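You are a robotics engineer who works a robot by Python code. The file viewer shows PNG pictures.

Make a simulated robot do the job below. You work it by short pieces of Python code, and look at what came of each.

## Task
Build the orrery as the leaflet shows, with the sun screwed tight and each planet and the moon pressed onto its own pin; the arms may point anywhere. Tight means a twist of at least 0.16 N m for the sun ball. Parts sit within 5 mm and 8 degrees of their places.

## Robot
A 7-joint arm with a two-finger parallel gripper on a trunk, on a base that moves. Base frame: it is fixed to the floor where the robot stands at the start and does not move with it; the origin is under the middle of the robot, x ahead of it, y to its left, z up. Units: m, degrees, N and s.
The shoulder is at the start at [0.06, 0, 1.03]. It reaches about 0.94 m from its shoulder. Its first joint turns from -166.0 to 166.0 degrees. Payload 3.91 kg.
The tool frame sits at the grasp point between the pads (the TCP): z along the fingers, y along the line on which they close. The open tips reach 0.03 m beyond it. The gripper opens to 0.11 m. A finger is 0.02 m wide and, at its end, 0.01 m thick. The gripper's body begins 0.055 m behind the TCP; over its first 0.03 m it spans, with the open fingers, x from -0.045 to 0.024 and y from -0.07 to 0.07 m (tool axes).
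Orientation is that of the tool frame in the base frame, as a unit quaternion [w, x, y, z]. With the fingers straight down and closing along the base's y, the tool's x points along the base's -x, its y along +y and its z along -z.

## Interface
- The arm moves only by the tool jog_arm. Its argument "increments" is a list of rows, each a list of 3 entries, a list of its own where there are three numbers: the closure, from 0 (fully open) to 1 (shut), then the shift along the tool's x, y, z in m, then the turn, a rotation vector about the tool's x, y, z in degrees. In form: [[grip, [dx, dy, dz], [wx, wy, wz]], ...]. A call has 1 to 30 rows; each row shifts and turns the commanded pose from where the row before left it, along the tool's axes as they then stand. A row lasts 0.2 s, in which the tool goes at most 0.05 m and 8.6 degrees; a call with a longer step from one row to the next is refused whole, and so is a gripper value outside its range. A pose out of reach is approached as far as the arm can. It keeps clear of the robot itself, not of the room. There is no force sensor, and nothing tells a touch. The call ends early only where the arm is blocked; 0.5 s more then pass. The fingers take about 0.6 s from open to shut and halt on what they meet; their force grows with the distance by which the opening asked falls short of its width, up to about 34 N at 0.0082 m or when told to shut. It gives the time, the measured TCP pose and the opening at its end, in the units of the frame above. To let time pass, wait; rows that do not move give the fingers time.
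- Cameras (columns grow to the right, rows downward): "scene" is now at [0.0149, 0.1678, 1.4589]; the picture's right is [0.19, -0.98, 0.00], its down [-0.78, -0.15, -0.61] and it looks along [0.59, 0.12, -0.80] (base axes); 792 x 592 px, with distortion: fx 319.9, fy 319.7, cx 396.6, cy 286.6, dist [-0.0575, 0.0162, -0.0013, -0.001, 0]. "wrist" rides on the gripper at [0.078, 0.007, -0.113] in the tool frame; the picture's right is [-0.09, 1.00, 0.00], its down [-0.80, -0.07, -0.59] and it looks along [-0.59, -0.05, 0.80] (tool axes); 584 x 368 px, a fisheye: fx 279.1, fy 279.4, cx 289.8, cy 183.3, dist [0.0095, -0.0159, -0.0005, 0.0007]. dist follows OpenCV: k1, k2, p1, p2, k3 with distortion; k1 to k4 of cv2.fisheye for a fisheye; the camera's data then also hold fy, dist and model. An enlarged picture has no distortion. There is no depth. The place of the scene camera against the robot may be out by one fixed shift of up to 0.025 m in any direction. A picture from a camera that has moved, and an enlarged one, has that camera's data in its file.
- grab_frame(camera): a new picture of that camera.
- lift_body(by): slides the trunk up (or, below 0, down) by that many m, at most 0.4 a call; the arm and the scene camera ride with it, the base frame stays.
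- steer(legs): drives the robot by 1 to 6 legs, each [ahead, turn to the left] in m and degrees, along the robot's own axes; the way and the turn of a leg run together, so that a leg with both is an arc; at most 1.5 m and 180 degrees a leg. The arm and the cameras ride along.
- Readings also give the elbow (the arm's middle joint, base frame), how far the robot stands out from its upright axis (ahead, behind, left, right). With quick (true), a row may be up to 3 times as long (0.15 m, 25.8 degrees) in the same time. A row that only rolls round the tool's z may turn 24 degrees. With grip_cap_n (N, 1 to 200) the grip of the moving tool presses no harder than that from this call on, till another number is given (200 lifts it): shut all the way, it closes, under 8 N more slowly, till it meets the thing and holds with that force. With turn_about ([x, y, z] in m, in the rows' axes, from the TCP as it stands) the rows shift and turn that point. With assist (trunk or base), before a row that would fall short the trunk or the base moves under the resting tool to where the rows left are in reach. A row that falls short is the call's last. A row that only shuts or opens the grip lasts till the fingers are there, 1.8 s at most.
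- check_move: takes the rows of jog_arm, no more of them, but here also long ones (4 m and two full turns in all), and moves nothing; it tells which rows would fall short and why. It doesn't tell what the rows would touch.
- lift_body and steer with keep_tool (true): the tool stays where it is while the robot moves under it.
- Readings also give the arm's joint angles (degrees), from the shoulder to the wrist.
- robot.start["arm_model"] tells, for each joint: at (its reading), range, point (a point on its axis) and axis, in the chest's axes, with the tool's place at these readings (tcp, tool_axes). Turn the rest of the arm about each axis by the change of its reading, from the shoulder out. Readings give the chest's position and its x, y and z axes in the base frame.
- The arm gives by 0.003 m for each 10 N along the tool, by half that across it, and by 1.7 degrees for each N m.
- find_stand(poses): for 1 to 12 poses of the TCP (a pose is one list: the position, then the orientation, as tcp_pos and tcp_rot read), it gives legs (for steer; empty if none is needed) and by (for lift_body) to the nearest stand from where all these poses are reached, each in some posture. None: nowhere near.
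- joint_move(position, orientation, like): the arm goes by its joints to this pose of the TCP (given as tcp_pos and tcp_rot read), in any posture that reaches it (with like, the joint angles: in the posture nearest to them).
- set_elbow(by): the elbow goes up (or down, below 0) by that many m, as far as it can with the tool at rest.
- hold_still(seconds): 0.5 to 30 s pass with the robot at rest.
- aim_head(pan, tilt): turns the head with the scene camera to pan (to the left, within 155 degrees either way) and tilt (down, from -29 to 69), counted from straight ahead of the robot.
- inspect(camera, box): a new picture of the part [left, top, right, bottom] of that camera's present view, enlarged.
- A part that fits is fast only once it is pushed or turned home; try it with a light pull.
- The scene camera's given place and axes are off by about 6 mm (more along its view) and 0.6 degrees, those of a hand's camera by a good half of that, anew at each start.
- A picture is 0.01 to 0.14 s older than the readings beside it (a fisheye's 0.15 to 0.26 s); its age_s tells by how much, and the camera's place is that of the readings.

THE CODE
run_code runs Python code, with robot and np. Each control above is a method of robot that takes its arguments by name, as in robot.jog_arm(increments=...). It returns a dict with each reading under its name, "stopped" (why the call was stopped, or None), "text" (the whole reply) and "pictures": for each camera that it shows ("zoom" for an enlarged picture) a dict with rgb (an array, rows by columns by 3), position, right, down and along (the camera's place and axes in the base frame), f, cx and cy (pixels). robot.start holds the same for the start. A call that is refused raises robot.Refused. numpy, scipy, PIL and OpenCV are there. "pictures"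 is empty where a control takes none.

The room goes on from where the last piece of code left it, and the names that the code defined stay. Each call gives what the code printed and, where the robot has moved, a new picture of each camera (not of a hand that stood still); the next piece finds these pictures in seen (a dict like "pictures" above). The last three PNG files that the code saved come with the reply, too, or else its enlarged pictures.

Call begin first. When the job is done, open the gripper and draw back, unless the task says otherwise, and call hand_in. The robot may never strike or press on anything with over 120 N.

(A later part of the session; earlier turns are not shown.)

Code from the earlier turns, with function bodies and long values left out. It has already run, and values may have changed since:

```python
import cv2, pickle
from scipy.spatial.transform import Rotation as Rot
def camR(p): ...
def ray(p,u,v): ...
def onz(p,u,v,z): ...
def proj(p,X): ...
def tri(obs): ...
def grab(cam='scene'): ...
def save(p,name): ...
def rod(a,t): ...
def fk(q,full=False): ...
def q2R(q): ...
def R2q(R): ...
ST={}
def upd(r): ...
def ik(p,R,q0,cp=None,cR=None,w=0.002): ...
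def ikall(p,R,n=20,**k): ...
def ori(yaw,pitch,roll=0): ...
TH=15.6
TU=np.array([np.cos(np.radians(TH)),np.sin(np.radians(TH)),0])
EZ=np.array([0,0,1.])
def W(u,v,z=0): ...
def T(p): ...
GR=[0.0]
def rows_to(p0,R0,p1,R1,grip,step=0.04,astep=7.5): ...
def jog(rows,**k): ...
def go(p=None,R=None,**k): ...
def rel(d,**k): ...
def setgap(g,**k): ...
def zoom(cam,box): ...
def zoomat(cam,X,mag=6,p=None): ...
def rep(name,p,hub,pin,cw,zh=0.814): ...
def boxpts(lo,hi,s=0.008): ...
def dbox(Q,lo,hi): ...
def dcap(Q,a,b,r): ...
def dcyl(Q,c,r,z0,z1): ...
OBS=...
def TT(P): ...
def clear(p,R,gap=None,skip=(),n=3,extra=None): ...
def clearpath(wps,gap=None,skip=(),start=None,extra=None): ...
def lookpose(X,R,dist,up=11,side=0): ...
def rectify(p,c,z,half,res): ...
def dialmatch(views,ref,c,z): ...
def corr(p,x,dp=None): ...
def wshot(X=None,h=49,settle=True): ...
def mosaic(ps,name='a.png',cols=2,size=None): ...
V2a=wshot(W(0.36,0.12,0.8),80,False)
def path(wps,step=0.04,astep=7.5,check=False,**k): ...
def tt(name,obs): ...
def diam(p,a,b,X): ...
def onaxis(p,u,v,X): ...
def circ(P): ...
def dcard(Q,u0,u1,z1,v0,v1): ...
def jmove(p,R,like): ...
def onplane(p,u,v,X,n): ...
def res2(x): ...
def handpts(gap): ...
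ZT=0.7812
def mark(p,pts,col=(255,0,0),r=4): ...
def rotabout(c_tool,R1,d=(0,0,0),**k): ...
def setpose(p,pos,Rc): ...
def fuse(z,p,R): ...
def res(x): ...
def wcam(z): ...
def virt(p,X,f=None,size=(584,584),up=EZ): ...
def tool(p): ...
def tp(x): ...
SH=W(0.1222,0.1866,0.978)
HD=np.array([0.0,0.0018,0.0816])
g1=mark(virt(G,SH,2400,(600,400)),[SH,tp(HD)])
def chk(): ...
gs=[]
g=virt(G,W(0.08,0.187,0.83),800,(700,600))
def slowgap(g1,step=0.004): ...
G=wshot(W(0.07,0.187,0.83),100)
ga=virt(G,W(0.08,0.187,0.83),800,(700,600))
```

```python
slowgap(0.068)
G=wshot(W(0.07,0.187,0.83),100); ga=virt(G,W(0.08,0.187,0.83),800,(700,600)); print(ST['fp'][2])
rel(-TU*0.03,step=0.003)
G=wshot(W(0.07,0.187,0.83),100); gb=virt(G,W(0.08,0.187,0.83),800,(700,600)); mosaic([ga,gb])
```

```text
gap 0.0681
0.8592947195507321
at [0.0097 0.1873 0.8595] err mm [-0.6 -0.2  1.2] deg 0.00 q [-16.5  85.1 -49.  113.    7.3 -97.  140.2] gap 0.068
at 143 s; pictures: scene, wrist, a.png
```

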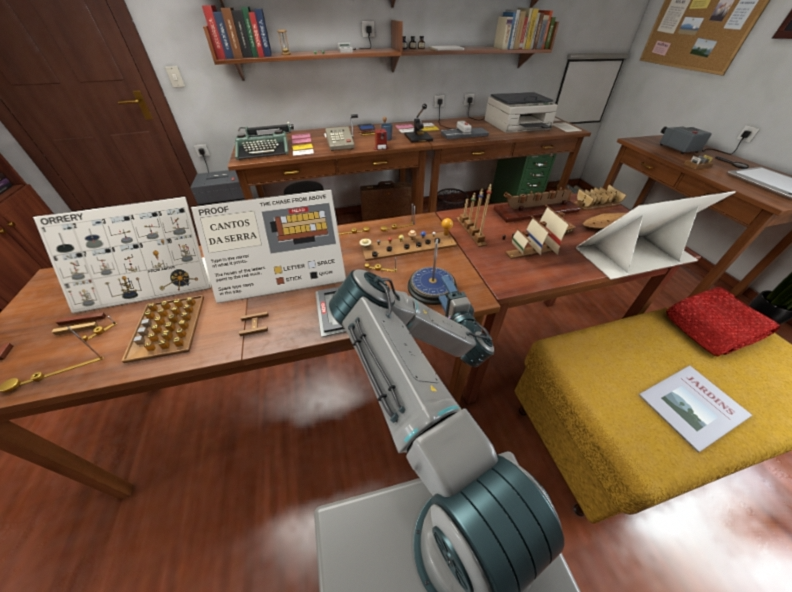

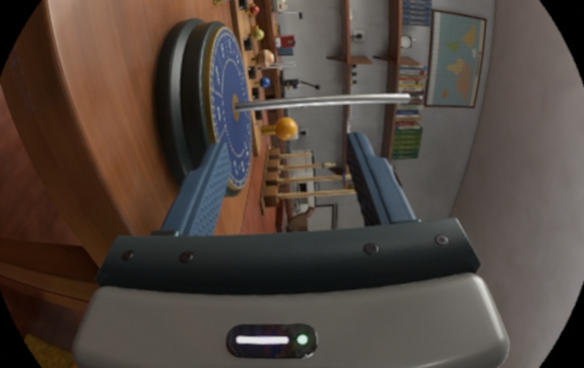

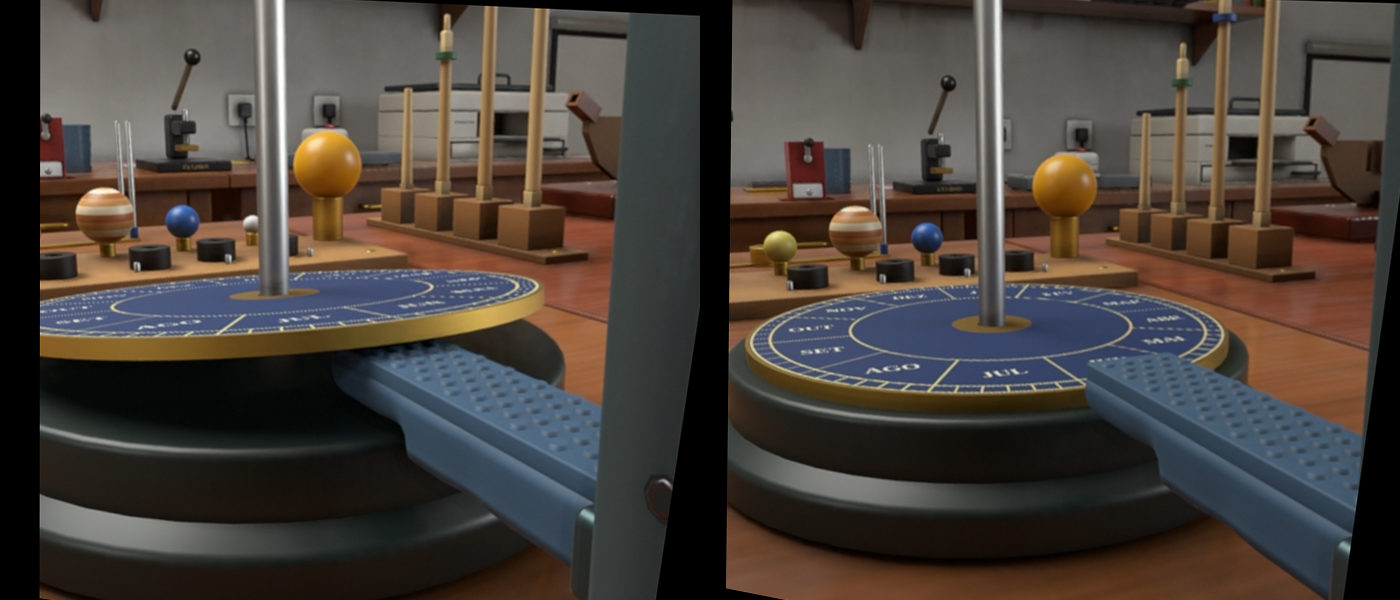

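```python
path([(W(-0.03,0.187,0.87),None),(W(-0.03,0.19,1.06),None)])
OBS['stand']=lambda Q:dcyl(Q,T(SH),0.078,ZT,0.815)
def links(q,cp=None,cR=None):
    cp=ST['cp'] if cp is None else cp; cR=ST['cR'] if cR is None else cR
    _,_,P=fk(q,True); return P@cR.T+cp
def armclear(q,cp=None,cR=None,n=2,skip=()):
    P=links(q,cp,cR); out=[]
    for nm,a,b,r in [('upper',P[1],P[3],0.07),('elbow',P[3],P[4],0.07),('fore',P[4],P[5],0.056)]:
        Q=TT(a+np.linspace(0,1,25)[:,None]*(b-a))
        for o,f in OBS.items():
            if o not in skip: out.append((round(float(f(Q).min()-r),3),nm,o))
    return sorted(out)[:n]
CORN=np.array([-0.009,0,0.03])
def gpose(X,yaw,pitch):
    R=ori(TH+yaw,pitch,0); return np.array(X)-R@CORN,R
def iks(p,R,cp,cR=None,n=16,seed=0):
    """many IK solutions, best joint margin and high elbow first"""
    cR=ST['cR'] if cR is None else cR; rng=np.random.default_rng(seed); out=[]
    for i in range(n):
        q0=rng.uniform([-60,10,-60,60,-160,-90,-170],[60,70,60,130,160,90,170])
        q,e,a=ik(p,R,q0,cp=cp,cR=cR,w=0.001)
        if e<0.001 and a<0.3 and not any(np.abs(q-o).max()<10 for o in out): out.append(q)
    return sorted(out,key=lambda q:-links(q,cp,cR)[3,2])
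cp=W(-0.42,0.373,1.16)
for nm,X,yaw,pt in [('stand lo',W(0.122,0.187,0.82),-50,45),('stand hi',W(0.122,0.187,0.99),-50,45),('stand lo',W(0.122,0.187,0.82),20,45),('stand hi',W(0.122,0.187,0.99),20,45),('sp6',W(0.359,0.085,0.79),20,45),('sp6',W(0.359,0.085,0.79),-55,45)]:
    p,R=gpose(X,yaw,pt); print(nm,yaw,clear(p,R,0.028,n=2,skip=('tray','stand')))
    for q in iks(p,R,cp)[:3]: print('    ',q.round(0),T(links(q,cp)[3]).round(2),armclear(q,cp,n=1))
```

```text
at [-0.0329  0.1878  1.0595] err mm [-2.2 -2.9 -0.5] deg 0.12 q [-24.9  62.3 -68.5 130.7 -13.8 -95.9 146.4] gap 0.068
stand lo -50 [(0.0099, 'fing', 'shaft'), (0.0188, 'cam', 'shaft')]
     [  25.   58.   17.  122. -136.   53.  -15.] [-0.05  0.24  1.33] [(0.101, 'fore', 'shaft')]
     [-36.  77. -51. 122. -12. -26. -92.] [-0.04  0.57  1.22] [(0.101, 'fore', 'shaft')]
     [ 55.  77.  51. 122.  39. -78. 135.] [-0.12  0.08  1.22] [(0.094, 'fore', 'shaft')]
stand hi -50 [(0.015, 'fing', 'shaft'), (0.091, 'body', 'shaft')]
     [  32.   32.   26.  129. -115.   43.  -37.] [-0.16  0.26  1.46] [(0.186, 'fore', 'shaft')]
     [ 60.  50.  63. 129.  63. -67. 128.] [-0.18  0.13  1.39] [(0.186, 'fore', 'shaft')]
     [-43.  54. -67. 129. -49. -17. -74.] [-0.11  0.57  1.37] [(0.186, 'fore', 'shaft')]
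stand lo 20 [(0.0096, 'fing', 'shaft'), (0.0186, 'cam', 'shaft')]
     [ 37.  57.   2. 118. 119.  41.   6.] [-0.09  0.17  1.34] [(0.1, 'fore', 'shaft')]
     [  -6.   75.  -49.  118.  -50.  -80. -144.] [0.01 0.38 1.23] [(0.089, 'fore', 'shaft')]
     [ 79.  76.  50. 118.  15. -12.  80.] [-0.26  0.01  1.23] [(0.1, 'fore', 'shaft')]
stand hi 20 [(0.0148, 'fing', 'shaft'), (0.0907, 'body', 'shaft')]
     [  -6.   45.  -52.  124.  -74.  -66. -137.] [-0.07  0.37  1.41] [(0.186, 'fore', 'shaft')]
     [  81.   47.   56.  124. -117.   -3. -126.] [-0.28  0.09  1.4 ] [(0.186, 'fore', 'shaft')]
     [ 81.  47.  56. 124.  60.   2.  57.] [-0.28  0.09  1.4 ] [(0.186, 'fore', 'shaft')]
sp6 20 [(-0.0032, 'body', 'abacus'), (0.0081, 'fing', 'table')]
     [33. 82.  4. 50. 63. 34. 76.] [-0.04  0.17  1.17] [(0.016, 'fore', 'abacus')]
     [  22.   84.  -23.   50.  -88.  -47. -108.] [-0.01  0.22  1.16] [(0.016, 'fore', 'abacus')]
     [ 55. 101.  75.  50. 122. -33. -45.] [-0.12  0.09  1.08] [(0.016, 'fore', 'abacus')]
sp6 -55 [(0.0081, 'fing', 'table'), (0.0224, 'fing', 'sun')]
     [ 10.  80.  -9.  58. -69.  24. -74.] [0.01 0.3  1.19] [(0.053, 'fore', 'shaft')]
     [ 25.  82.  23.  58.  81. -40. 109.] [-0.01  0.23  1.18] [(0.034, 'fore', 'shaft')]
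at 145 s; pictures: scene, wrist
```

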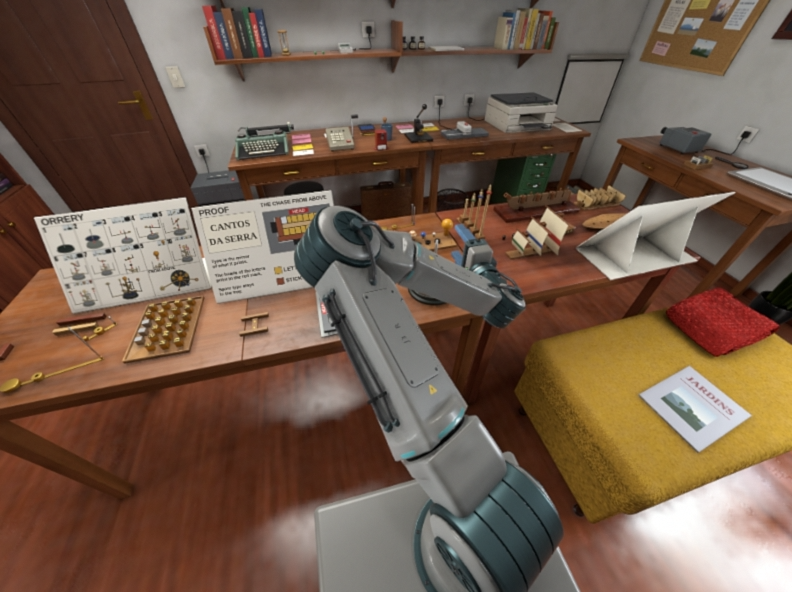

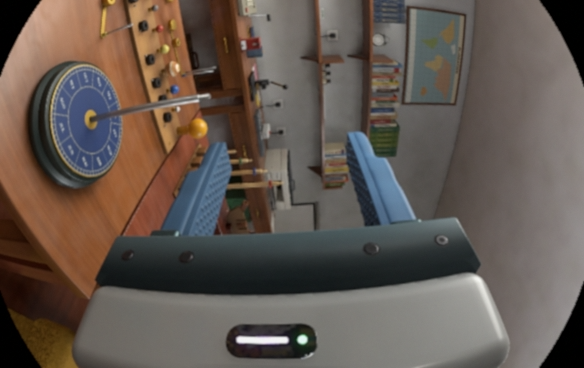

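```python
upd(robot.lift_body(by=1.16-ST['cp'][2])); print(T(ST['p']),ST['cp'])
go(W(-0.06,0.25,1.16),None)
p,R=gpose(W(-0.02,0.25,1.14),-50,50)
S_=iks(p,R,ST['cp']); print([q.round(0) for q in S_[:5]])
q,e,a=ik(p,R,[15,25,0,110,-120,40,-30]); print(q,e)
jmove(p,R,q)
```

```text
[-0.0321  0.1871  1.136 ] [-0.0667 -0.0197  1.158 ]
at [-0.0611  0.251   1.159 ] err mm [-1.3  0.6 -1. ] deg 0.00 q [-37.5  56.5 -72.5 140.4 -13.5 -92.7 144. ] gap 0.068
[array([ 23.,  19.,  25., 111., -63.,  42., -85.]), array([ 48.,  28.,  59., 110., 103., -56., 101.]), array([ -55.,   64.,  -97.,  111., -111.,  -47.,   -8.]), array([ -54.,   72., -103.,  111.,   76.,   56.,  168.])]
[ 23.0054  18.6628  25.3989 110.5132 -63.2994  42.3638 -85.1145] 2.0485840992299663e-07
jm at [-0.0276  0.2597  1.1694] [ 21.9  18.7  24.1 110.2 -62.6  42.2 -85.7] elbow [-0.4103  0.3327  1.5056]
at 152 s; pictures: scene, wrist
```

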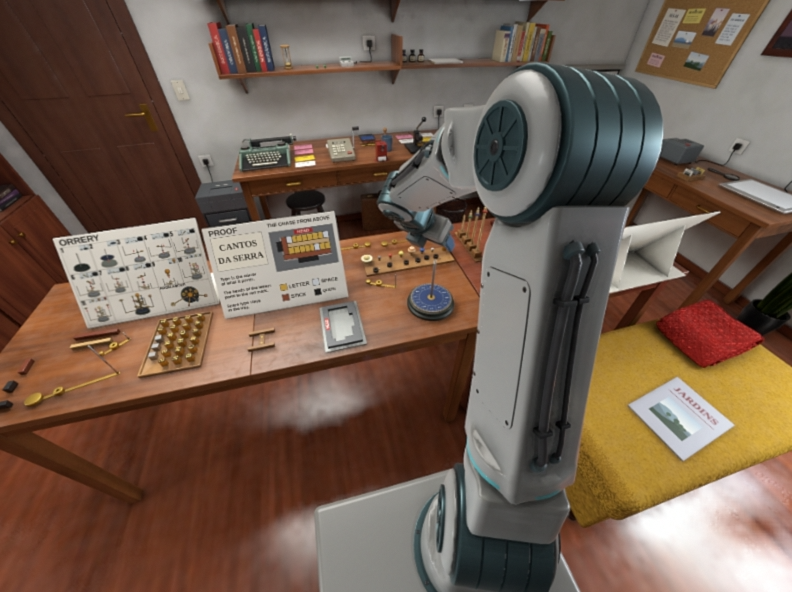

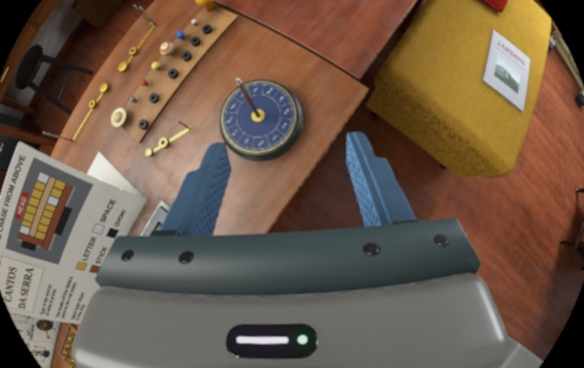

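```python
r=upd(robot.steer(legs=[[0.2,0]])); print(T(ST['base'][:2]),ST['base'],T(ST['cp']))
upd(robot.aim_head(pan=-20,tilt=50))
def simq(wps,q=None,start=None,skip=()):
    """rough forecast of the joints (least joint change) and the links' clearance"""
    q=(ST['q'] if q is None else q).copy(); p,R=(ST['p'],ST['R']) if start is None else start; worst=(9,)
    for w in wps:
        p1=p if w[0] is None else np.array(w[0],float); R1=R if w[1] is None else w[1]
        rv=Rot.from_matrix(R.T@R1).as_rotvec(); n=max(1,int(np.linalg.norm(p1-p)/0.015),int(np.linalg.norm(rv)/0.06))
        for t in np.linspace(0,1,n+1)[1:]:
            pl=ST['cR'].T@(p+(p1-p)*t-ST['cp']); Rl=ST['cR'].T@R@Rot.from_rotvec(rv*t).as_matrix()
            for it in range(3):
                a,B=fk(q); e=np.r_[pl-a,Rot.from_matrix(Rl@B.T).as_rotvec()*0.2]; J=np.zeros((6,7))
                for j in range(7):
                    q2=q.copy();q2[j]+=0.1; a2,B2=fk(q2); J[:,j]=np.r_[a2-a,Rot.from_matrix(B2@B.T).as_rotvec()*0.2]/0.1
                q=q+J.T@np.linalg.solve(J@J.T+1e-8*np.eye(6),e)
            worst=min(worst,armclear(q,n=1,skip=skip)[0])
        p,R=p1,R1
    return q.round(0),worst
def safe(wps,m=0.01,skip=(),extra=None,gap=None,ma=0.015,**k):
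    c=clearpath(wps,gap=gap,skip=skip,extra=extra); q,w=simq(wps)
    print('clear',c[:2],w)
    if c[0][0]<m or w[0]<ma: raise RuntimeError('too close')
    r=path(wps,**k); print('   arm',armclear(ST['q'],n=1)); return r
safe([gpose(W(0.33,0.14,1.05),-55,45),gpose(W(0.345,0.13,0.90),-55,45)])
Ta=wshot(W(0.37,0.13,0.80),75); ta=virt(Ta,W(0.37,0.13,0.80),1300,(700,700),up=TU)
safe([gpose(W(0.37,0.23,0.90),-55,45)])
Tb=wshot(W(0.37,0.13,0.80),75); tb=virt(Tb,W(0.37,0.13,0.80),1300,(700,700),up=TU)
Tc=wshot(W(0.36,0.27,0.80),85,False); tc=virt(Tc,W(0.36,0.27,0.80),1100,(700,700),up=TU)
mosaic([ta,tb]); save(tc,'b.png')
```

```text
[-0.4209  0.3754  0.    ] [ 0.1256  0.0358 15.7   ] [-0.4206  0.3746  1.1591]
clear [(0.0693, 'fing', 'tray'), (0.088, 'body', 'shaft')] (0.117, 'fore', 'shaft')
at [0.3376 0.1426 0.9279] err mm [0.9 0.7 0.3] deg 0.06 q [ 15.9  63.2   9.1  73.  -83.2  35.7 -70.6] gap 0.068
   arm [(0.118, 'fore', 'shaft')]
clear [(0.0693, 'fing', 'tray'), (0.0711, 'wrist', 'proof')] (0.065, 'fore', 'proof')
at [0.362  0.2422 0.9273] err mm [ 0.5  0.1 -0.3] deg 0.19 q [  8.2  65.3  12.4  68.8 -79.7  44.1 -70.1] gap 0.068
   arm [(0.067, 'fore', 'proof')]
at 160 s; pictures: scene, wrist, a.png, b.png
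```

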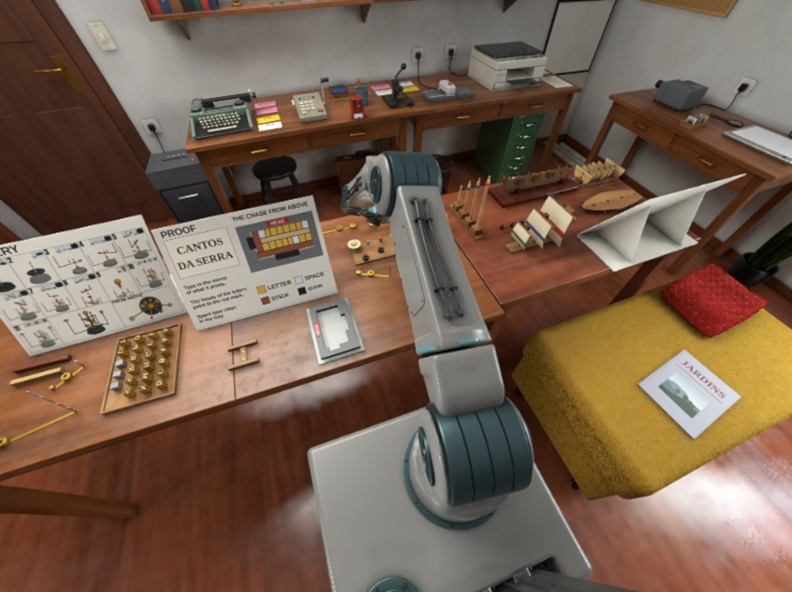

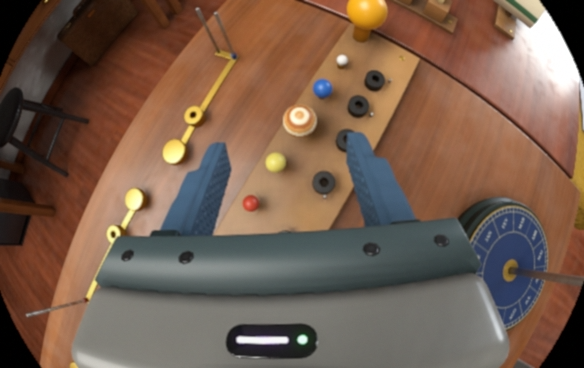

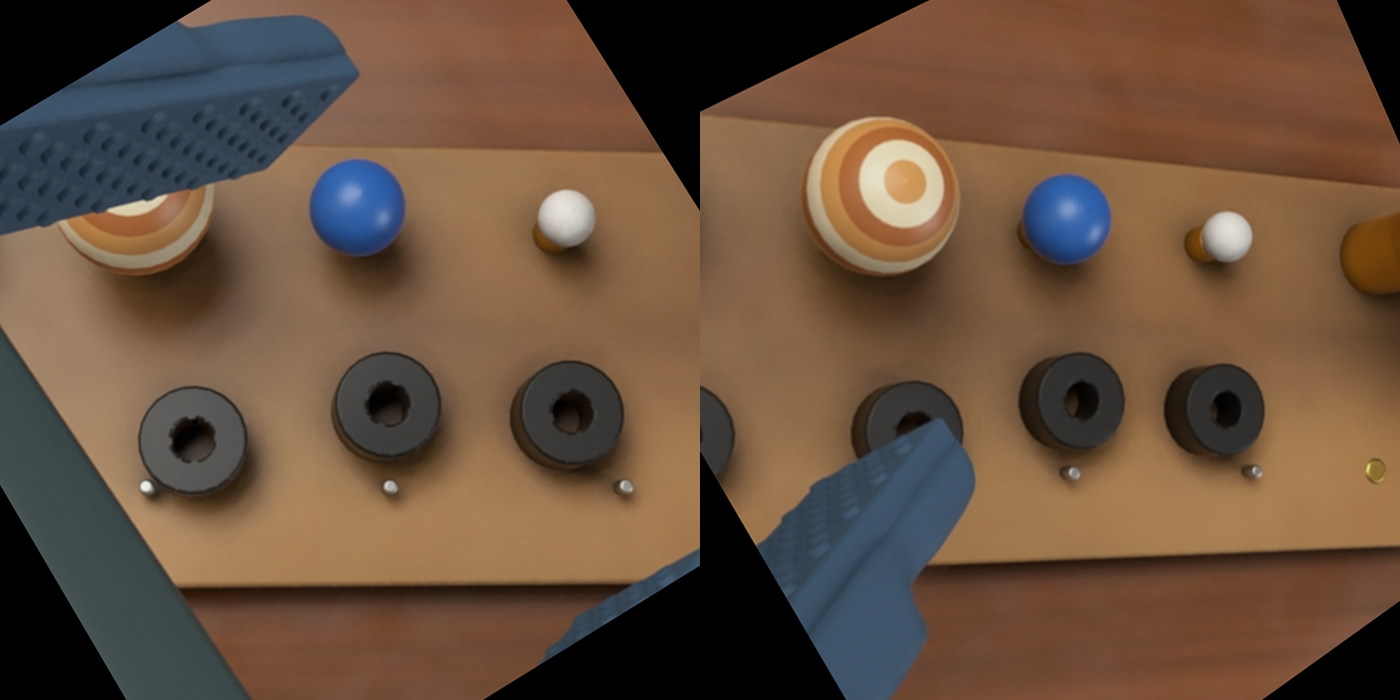

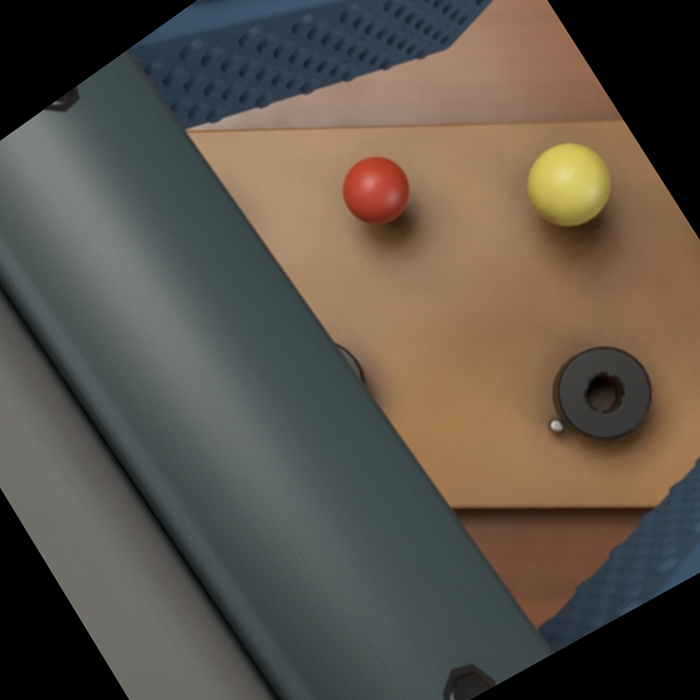

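```python
s6=tt('sp6',[(ta,572,412),(tb,1222-700,409),(gb,1016-700,254)])
s5=tt('sp5',[(ta,388,404),(tb,1082-700,401),(gb,956-700,257)])
s4=tt('sp4',[(ta,193,439),(gb,894-700,263)])
s3=tt('sp3',[(tc,605,392),(gb,807-700,268)])
tt('peg6',[(ta,626,487),(tb,1255-700,471),(gb,1046-700,265)]); tt('peg5',[(ta,391,487),(tb,1073-700,472),(gb,970-700,269)])
E_=tt('earth',[(ta,357,207),(tb,1067-700,219),(gb,927-700,238)]); M_=tt('moon',[(ta,567,218),(tb,1227-700,237)])
J_=tt('jup',[(tb,881-700,196),(gb,856-700,232)]); V_=tt('venus',[(tc,569,184),(gb,780-700,246)])
Su=tt('sun',[(gb,1065-700,185),(ga,327,164),(V2a,145,436)])
br=tt('brass',[(tb,1376-700,470),(gb,1102-700,267)])
print('d spacer',diam(ta,(521,412),(623,412),s6),diam(ta,(139,439),(247,439),s4),'hole',diam(ta,(170,439),(216,439),s4),'earth',diam(ta,(310,207),(405,207),E_),'moon',diam(ta,(538,218),(596,218),M_),'jup',diam(tb,(103,196),(260,196),J_),'venus',diam(tc,(528,184),(611,184),V_),'sun',diam(gb,(332,185),(397,185),Su))
print('spacer bottom',onaxis(gb,107,286,s3),onaxis(gb,194,280,s4))
print('mars',T(onz(tc,376,190,0.803)))
```

```text
sp6 [0.3577 0.0844 0.8002] [0.52, 0.48, 0.17]
sp5 [0.3587 0.1224 0.8007] [0.25, 0.17, 0.41]
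sp4 [0.3512 0.1619 0.8004] [0.39, 0.39]
sp3 [0.3498 0.2104 0.8009] [0.2, 0.2]
peg6 [0.3428 0.0712 0.7944] [0.08, 0.57, 0.53]
peg5 [0.3424 0.1208 0.7951] [0.24, 0.98, 1.14]
earth [0.3981 0.1294 0.8081] [0.19, 0.17, 0.07]
moon [0.3988 0.084  0.802 ] [0.06, 0.06]
jup [0.398  0.1741 0.8141] [0.02, 0.02]
venus [0.3975 0.219  0.8079] [0.21, 0.21]
sun [0.3975 0.033  0.8396] [0.75, 0.06, 0.75]
brass [0.3433 0.0319 0.7909] [0.04, 0.04]
d spacer 0.02108450351060247 0.021616890552832137 hole 0.009207194124354428 earth 0.019348229506494508 moon 0.012270236328849939 jup 0.031547363050514074 venus 0.019129594533681512 sun 0.044183529045366425
spacer bottom 0.7909302306334391 0.7905965838135688
mars [0.3977 0.2635 0.803 ]
at 160 s; pictures: none, as the robot has not moved
```

```python
ZB=0.7905
OBS.pop('tray'); OBS.pop('sun')
OBS['board']=lambda Q:dbox(Q,[0.323,0.012,ZT],[0.41,0.372,ZB])
def mkcyl(c,r,z0,z1): return lambda Q:dcyl(Q,c,r,z0,z1)
def mkcap(a,b,r): return lambda Q:dcap(Q,a,b,r)
SPC={6:(0.3577,0.0844),5:(0.3587,0.1224),4:(0.3512,0.1619),3:(0.3498,0.2104),2:(0.3545,0.279),1:(0.336,0.3385)}
for k,c in SPC.items(): OBS['sp%d'%k]=mkcyl(c,0.011,ZB,0.8005)
for k in range(6): OBS['peg%d'%(6-k)]=mkcyl((0.3426,0.0712+0.0496*k),0.0017,ZB,0.7955)
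PL={'moon':(0.3985,0.084,0.802,0.006),'earth':(0.398,0.1292,0.8081,0.0098),'jup':(0.398,0.1741,0.8141,0.016),'venus':(0.3977,0.219,0.8079,0.0096),'mars':(0.3977,0.2638,0.804,0.0078),'merc':(0.3977,0.309,0.803,0.007),'sat':(0.3977,0.354,0.812,0.025),'sun':(0.3975,0.033,0.8396,0.0222)}
for k,(u,v,z,r) in PL.items(): OBS[k]=mkcap((u,v,z-0.003),(u,v,z),r)
OBS['sat']=mkcyl((0.3977,0.354),0.025,ZB,0.826)
def armobs(h,az,L,cw,zb,ztop,rcw=0.02):
    d=np.array([np.cos(np.radians(az)),np.sin(np.radians(az))]); h=np.array(h[:2]); pn=h+d*L; c=h-d*cw
    return lambda Q:np.minimum.reduce([dcap(Q,[*c,zb+.0015],[*pn,zb+.0015],.003),dcap(Q,[*pn,zb],[*pn,ztop],.003),dcyl(Q,c,rcw,zb,zb+.012),dcyl(Q,h,.011,zb,zb+.014)])
OBS['aVenus']=armobs((0.263,0.337),-115,0.061,0.04,ZT,0.84,0.01)
OBS['aEarth']=armobs((0.51,0.22),-85,0.086,0.046,ZT,0.89,0.016)
OBS['aMars']=armobs((0.52,0.385),87.5,0.111,0.049,ZT,0.89,0.016)
def bestyaw(X,pt,gap,skip,yaws):
    for y in yaws:
        p,R=gpose(X,y,pt); print(y,clear(p,R,gap,skip=skip,n=2))
bestyaw(W(*SPC[6],0.793),45,0.028,('sp6','board'),range(-80,0,10))
def ringfit(p,X,rin=0.0045,rout=0.0106,search=0.004,res=0.0001):
    half=rout+search+0.002; im,f=rectify(p,X,X[2],half,res); g=cv2.GaussianBlur(im.astype(np.float32),(0,0),1.5)
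    g=np.log(g+12); gx=cv2.Sobel(g,cv2.CV_32F,1,0)/8; gy=cv2.Sobel(g,cv2.CV_32F,0,1)/8; n=im.shape[0]
    from scipy.ndimage import map_coordinates as mc
    t=np.linspace(0,2*np.pi,120,endpoint=False); C,S=np.cos(t),np.sin(t)
    def sc(x,y,rs):
        tot=0
        for r in rs:
            xs=x+r/res*C; ys=y+r/res*S; e=sum((mc(gx[...,k],[ys,xs],order=1)*C+mc(gy[...,k],[ys,xs],order=1)*S)**2 for k in range(3)); tot+=np.mean(np.sqrt(np.sqrt(e)))
        return tot
    c=(n-1)/2; m=search/res
    best=max((sc(c+a,c+b,(rin,rout)),c+a,c+b) for a in np.arange(-m,m+1,2.5) for b in np.arange(-m,m+1,2.5))
    from scipy.optimize import minimize
    x0=np.array([best[1],best[2],rin/res,rout/res]); o=minimize(lambda x:-sc(x[0],x[1],(x[2]*res,x[3]*res)),x0,method='Nelder-Mead',options=dict(initial_simplex=np.vstack([x0,x0+np.eye(4)*1.5]),xatol=.05))
    x=o.x; im=cv2.resize(im,None,fx=1.5,fy=1.5,interpolation=cv2.INTER_CUBIC)
    for r in x[2:]:
        for a in t[::4]: cv2.circle(im,(int((x[0]+.5+r*np.cos(a))*1.5),int((x[1]+.5+r*np.sin(a))*1.5)),1,(0,255,0),-1)
    return f(x[0],x[1]),x[2:]*res,im
```

```text
-80 [(-0.0015, 'body', 'jup'), (0.0045, 'fing', 'peg6')]
-70 [(0.0026, 'fing', 'peg6'), (0.0043, 'body', 'jup')]
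-60 [(0.0005, 'fing', 'peg6'), (0.0076, 'fing', 'moon')]
-50 [(-0.0002, 'fing', 'peg6'), (0.0062, 'fing', 'sp5')]
-40 [(-0.0005, 'fing', 'peg6'), (0.0034, 'fing', 'sp5')]
-30 [(0.0018, 'fing', 'peg6'), (0.002, 'fing', 'sp5')]
-20 [(0.001, 'fing', 'sp5'), (0.0029, 'fing', 'peg6')]
-10 [(0.0021, 'fing', 'sp5'), (0.0054, 'fing', 'peg6')]
at 160 s; pictures: none, as the robot has not moved
```

```python
for k in (1,2,3,4,5,6):
  for pt in (46,57):
    res_=[]
    for y in range(-80,35,5):
        p,R=gpose(W(*SPC[k],0.7935),y,pt); c=clear(p,R,0.027,skip=('sp%d'%k,'board','table'),n=1)[0]; res_.append((c[0],y,c[1],c[2]))
    print(k,pt,sorted(res_,reverse=True)[:4])
```

```text
1 46 [(0.0063, -20, 'body', 'proof'), (0.006, -35, 'body', 'proof'), (0.0054, -15, 'fing', 'peg1'), (0.0018, -30, 'body', 'proof')]
1 57 [(0.0074, -40, 'fing', 'peg1'), (0.0066, -35, 'fing', 'peg1'), (0.006, -30, 'fing', 'peg1'), (0.0045, -20, 'fing', 'peg1')]
2 46 [(0.0093, 15, 'fing', 'peg2'), (0.0082, 10, 'fing', 'peg2'), (0.0075, 20, 'body', 'aVenus'), (0.0073, 5, 'fing', 'peg2')]
2 57 [(0.0118, 20, 'fing', 'peg2'), (0.0108, 25, 'fing', 'mars'), (0.0107, 15, 'fing', 'peg2'), (0.0098, 30, 'fing', 'mars')]
3 46 [(0.0121, -60, 'fing', 'peg3'), (0.0117, -45, 'fing', 'venus'), (0.0117, -55, 'fing', 'venus'), (0.0114, -50, 'fing', 'venus')]
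3 57 [(0.0122, -60, 'fing', 'venus'), (0.0119, -65, 'fing', 'peg3'), (0.0111, -55, 'fing', 'venus'), (0.0109, -70, 'fing', 'peg3')]
4 46 [(0.0082, -70, 'fing', 'jup'), (0.0076, -65, 'fing', 'jup'), (0.0075, -75, 'fing', 'peg4'), (0.0068, -60, 'fing', 'jup')]
4 57 [(0.0082, -70, 'fing', 'jup'), (0.0081, -75, 'fing', 'jup'), (0.0076, -65, 'fing', 'jup'), (0.0068, -80, 'fing', 'jup')]
5 46 [(0.0039, -35, 'fing', 'sp6'), (0.0039, -40, 'fing', 'earth'), (0.0031, 30, 'fing', 'sp6'), (0.003, 0, 'fing', 'sp6')]
5 57 [(0.0037, 25, 'fing', 'sp6'), (0.0032, 30, 'fing', 'sp4'), (0.003, 20, 'fing', 'sp6'), (0.003, 0, 'fing', 'sp6')]
6 46 [(0.0031, -70, 'fing', 'peg6'), (0.003, 0, 'fing', 'sp5'), (0.003, -5, 'fing', 'sp5'), (0.0028, 5, 'fing', 'sp5')]
6 57 [(0.0033, -80, 'fing', 'peg6'), (0.0032, -25, 'fing', 'sp5'), (0.003, 0, 'fing', 'sp5'), (0.003, -5, 'fing', 'sp5')]
at 160 s; pictures: none, as the robot has not moved
```

```python
setgap(0.028)
YW,PT=-70,46
safe([gpose(W(*SPC[6],0.88),YW,PT),gpose(W(*SPC[6],0.822),YW,PT)],m=0.008)
def locate(X,h=45,**k):
    G=wshot(X,h); c,r,im=ringfit(G,X,**k); print('found',T(c),'r mm',(r*1000).round(2),'d mm',((c-X)*1000).round(1)); return c,G,im
c,G,im=locate(W(*SPC[6],0.8005)); mosaic([im,mark(G,[c,tp(CORN+[0,.014,0]),tp(CORN-[0,.014,0])])])
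```

```text
gap 0.028
clear [(0.021, 'fing', 'sp6'), (0.0221, 'fing', 'moon')] (0.073, 'fore', 'proof')
at [0.3522 0.0989 0.8497] err mm [-0.9  0.8 -0.1] deg 0.41 q [ 17.1  80.9  11.9  47.6 -72.9  46.9 -76.7] gap 0.028
   arm [(0.079, 'fore', 'shaft')]
found [0.3574 0.084  0.8005] r mm [ 4.17 10.85] d mm [-0.2 -0.4  0. ]
at 162 s; pictures: scene, wrist, a.png
```

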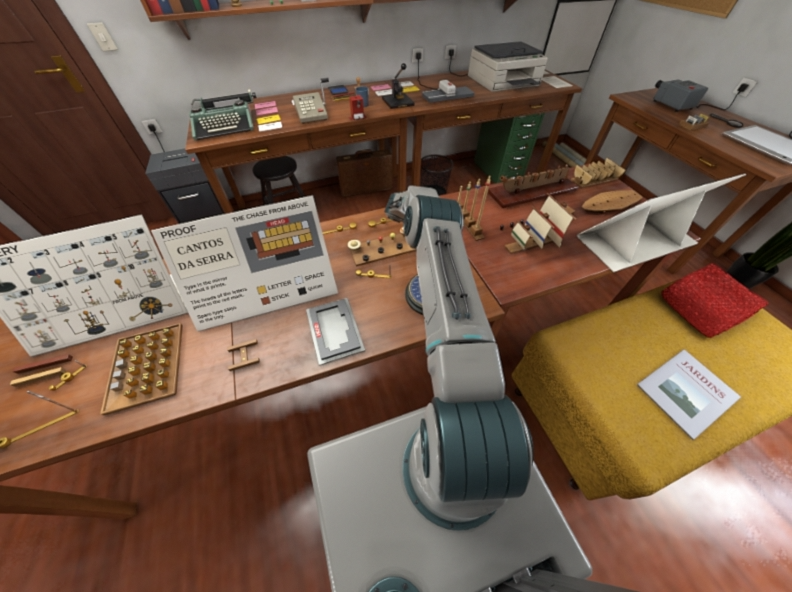

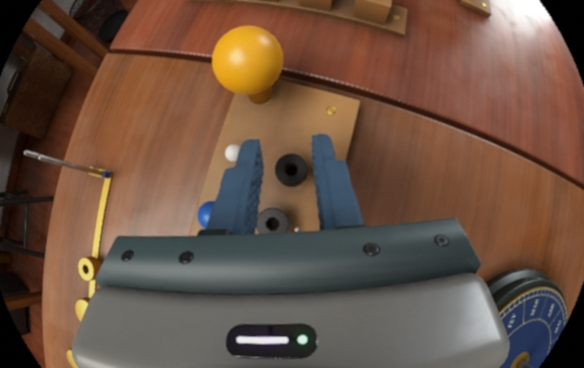

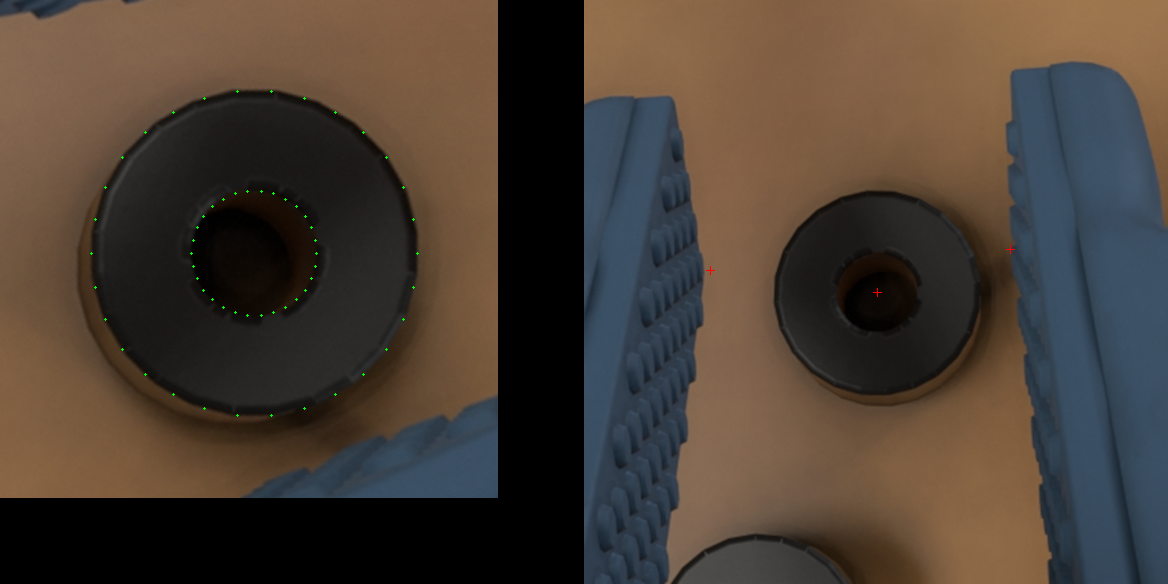

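```python
def tocorner(c,z,step=0.005,gain=1.0):
    d=np.r_[c[:2],z]-tp(CORN); d[:2]*=gain; return rel(d,step=step)
tocorner(c,0.804); c,G,im=locate(c); print('corner',T(tp(CORN)))
tocorner(c,0.794,step=0.003); c,G1,im=locate(c); print('corner',T(tp(CORN)),'in tool',(ST['fR'].T@(c-ST['fp'])*1000).round(1))
save(G1,'a.png')
```

```text
at [0.3523 0.0978 0.832 ] err mm [ 0.  -0.   0.6] deg 0.10 q [ 16.8  83.4  11.6  45.2 -72.8  46.5 -76.7] gap 0.028
found [0.3574 0.0836 0.8005] r mm [ 4.38 10.65] d mm [ 0.1 -0.5  0. ]
corner [0.3577 0.0841 0.8048]
at [0.352  0.0972 0.8204] err mm [ 0.1 -0.1 -1. ] deg 0.00 q [ 16.7  85.   11.3  43.7 -72.8  46.2 -76.7] gap 0.028
found [0.3572 0.0841 0.8005] r mm [ 4.39 10.56] d mm [-0.4  0.5  0. ]
corner [0.357  0.0836 0.7933] in tool [-4.4 -0.3 24.5]
at 166 s; pictures: scene, wrist, a.png
```

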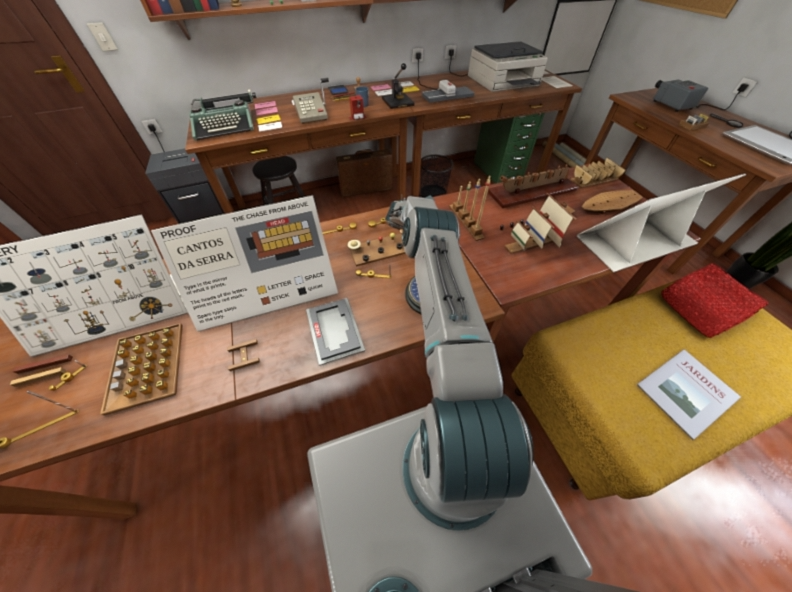

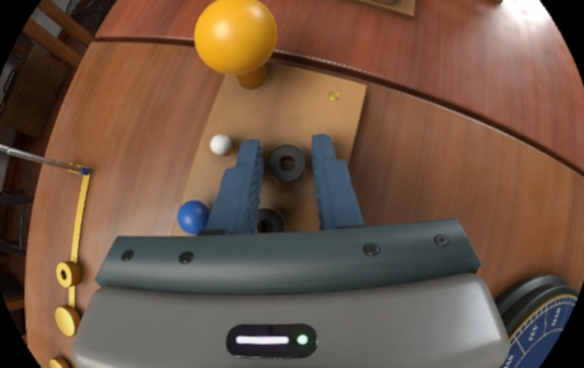

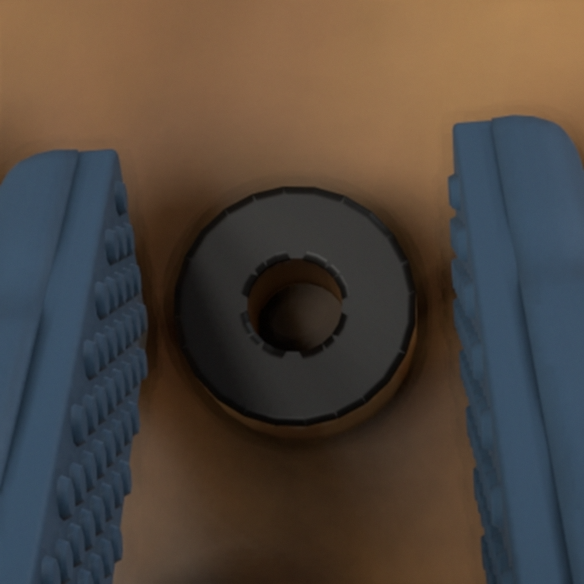

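```python
HT=ST['fR'].T@(c-ST['fp']); UPT=ST['fR'].T@EZ
setgap(0.0,grip_cap_n=20); upd(robot.hold_still(seconds=0.5)); print(ST['gap'])
c2,G2,im2=locate(c)
OBS.pop('sp6')
rel([0,0,0.04],step=0.008)
def inhand(h=45,**k):
    global HT
    upd(robot.hold_still(seconds=0.5)); w=wcam(grab('wrist')); G=wshot(tp(HT),h,False); c,r,im=ringfit(G,tp(HT),**k); HT=ST['fR'].T@(c-ST['fp']); print('in hand',(HT*1000).round(2),'r',(r*1000).round(2),'gap',ST['gap']); return G,im
G3,im3=inhand(); mosaic([G2,G3,im2,im3])
```

```text
gap 0.0204
0.0204
found [0.3571 0.084  0.8005] r mm [ 4.43 10.59] d mm [-0.  -0.1  0. ]
at [0.3513 0.0965 0.8604] err mm [-0.8 -1.   0. ] deg 0.00 q [ 17.   79.3  11.2  49.  -72.   46.7 -76.9] gap 0.0204
in hand [-4.47 -0.07 24.41] r [ 4.51 10.6 ] gap 0.0204
at 169 s; pictures: scene, wrist, a.png
```

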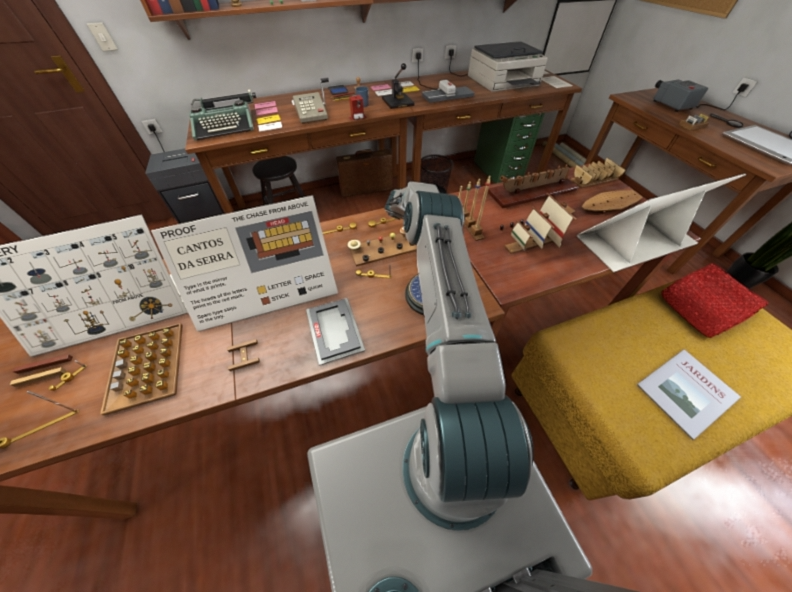

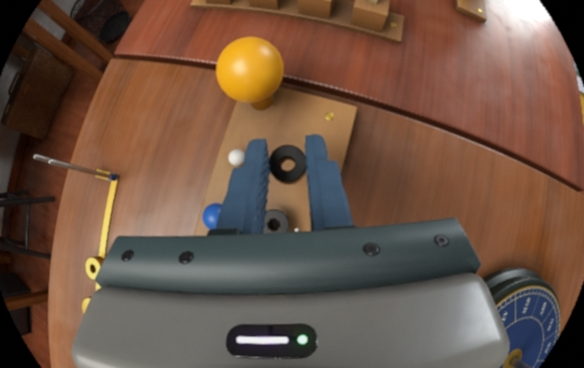

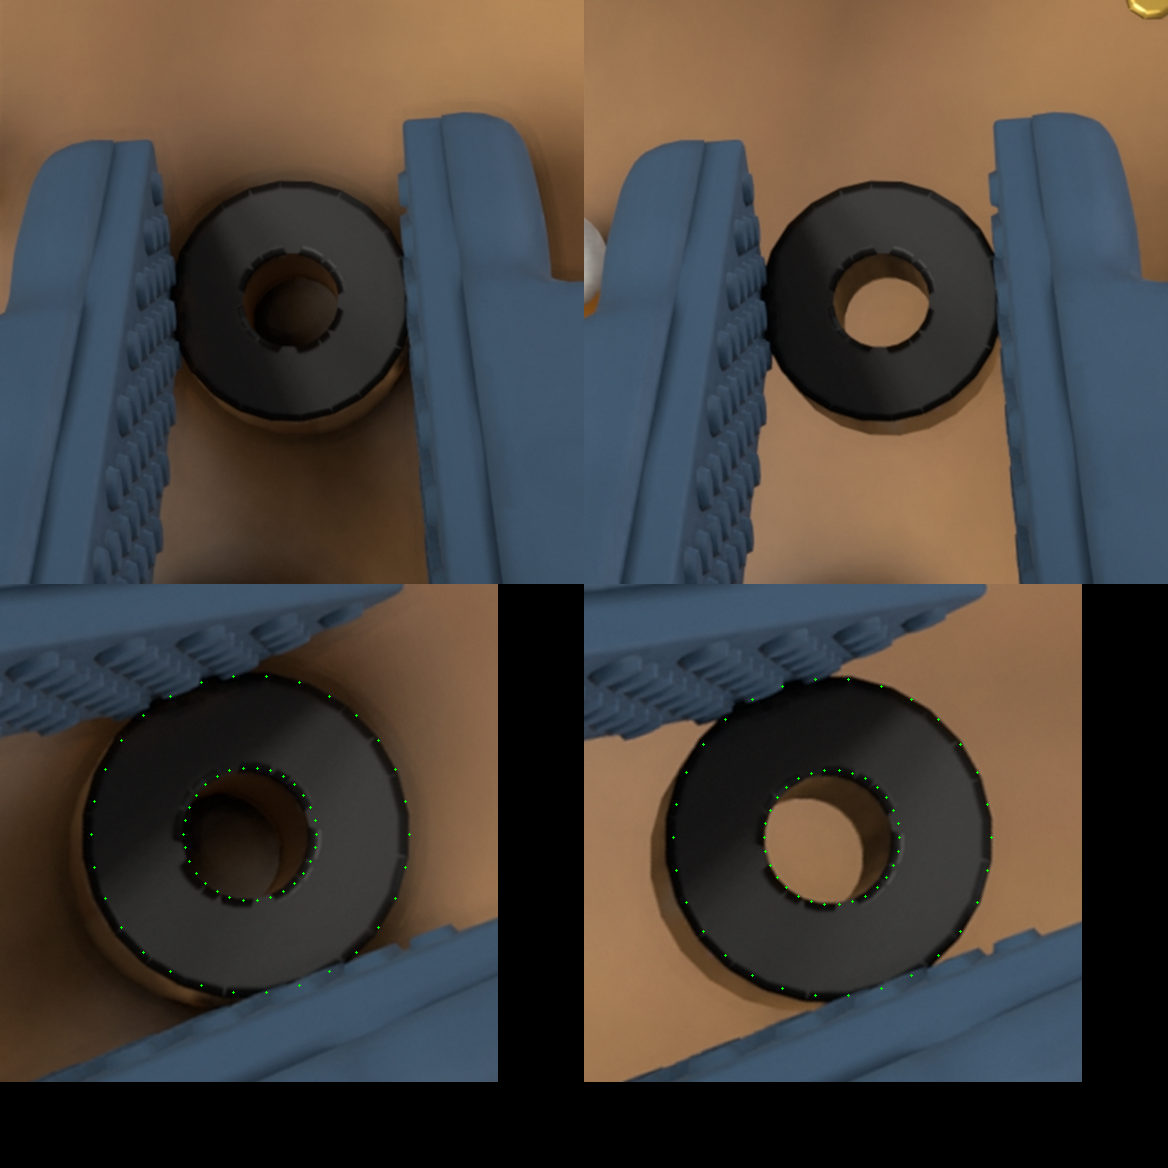

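```python
def hpose(X,yaw,pt):
    R=ori(TH+yaw,pt,0); return np.array(X)-R@HT,R
def fwd(yaw): return np.array([np.cos(np.radians(TH+yaw)),np.sin(np.radians(TH+yaw)),0])
YS=-50
X=SH-fwd(YS)*0.018+[0,0,0.02]
safe([hpose(W(0.35,0.11,1.03),YW,PT),hpose(X+[0,0,0.03],YS,PT),hpose(X,YS,PT)],m=0.008)
def tipfit(G,X,r=0.002,search=0.003):
    c,rr,im=ringfit(G,X,rin=r,rout=r,search=search,res=0.00005); return c,rr,im
G=wshot(SH,30); c,rr,im=tipfit(G,SH); print(T(c),rr,(c-SH)*1000); mosaic([mark(G,[SH,tp(HT)]),im])
```

```text
clear [(0.0206, 'fing', 'shaft'), (0.0299, 'fing', 'sun')] (0.096, 'fore', 'shaft')
at [0.103  0.2112 1.019 ] err mm [1.1 0.6 0.3] deg 0.29 q [  18.7   28.3   11.8  130.2 -113.    35.4  -33.8] gap 0.0204
   arm [(0.198, 'fore', 'shaft')]
[0.1223 0.187  0.978 ] [0.0019 0.0019] [0.0201 0.4154 0.    ]
at 173 s; pictures: scene, wrist, a.png
```

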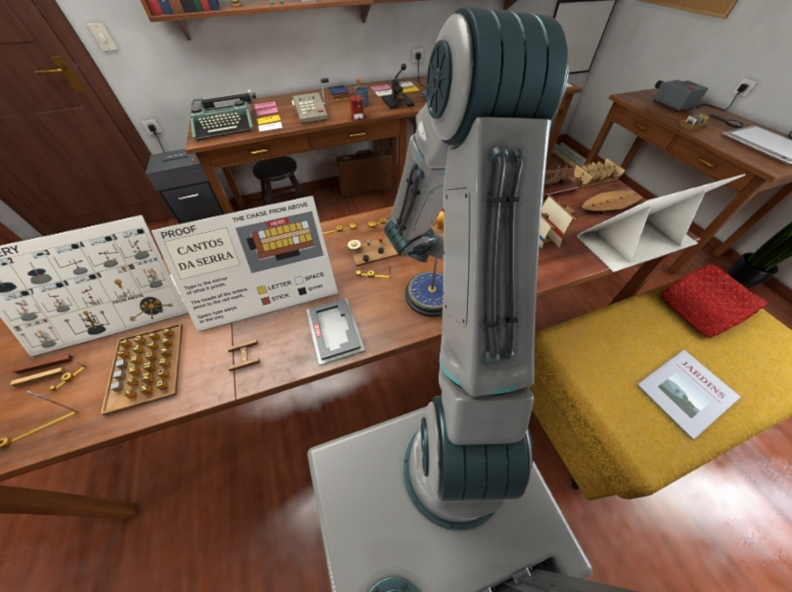

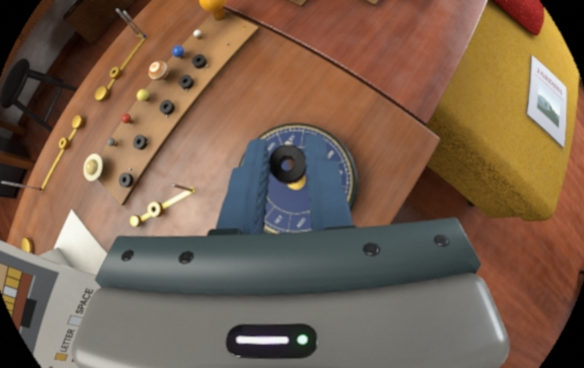

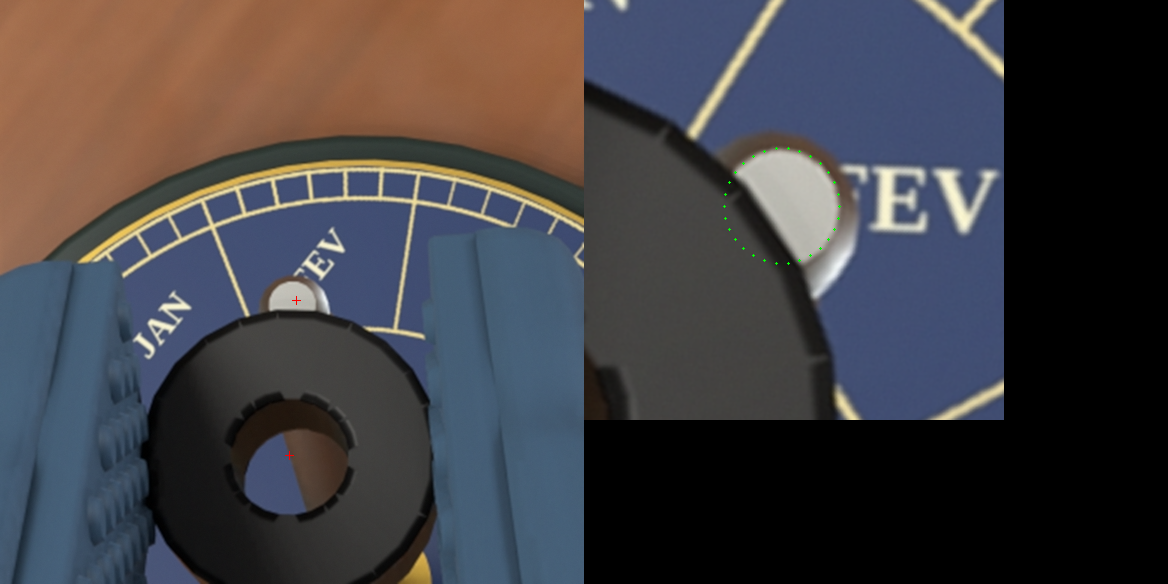

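```python
def align(ztop,c,step=0.004,gain=1.0):
    d=np.r_[c[:2],ztop]-tp(HT); d[:2]*=gain; return rel(d,step=step)
def tipcheck():
    G=wshot(SH,30); c,rr,im=tipfit(G,SH,search=0.002); h=tp(HT); print('tip',T(c),'r',(rr*1000).round(2),'tip-hole mm',((c-h)*1000).round(2)); return c,mark(G,[c,h]),im
align(SH[2]+0.0135,c); c,Ga,ia=tipcheck()
mosaic([Ga,ia])
```

```text
at [0.1142 0.1976 1.0115] err mm [-0.2 -0.3 -0. ] deg 0.00 q [  19.7   30.6   11.1  127.6 -114.4   34.7  -34. ] gap 0.0204
tip [0.1223 0.1869 0.978 ] r [1.99 1.99] tip-hole mm [ -0.53  -0.7  -13.81]
at 175 s; pictures: scene, wrist, a.png
```

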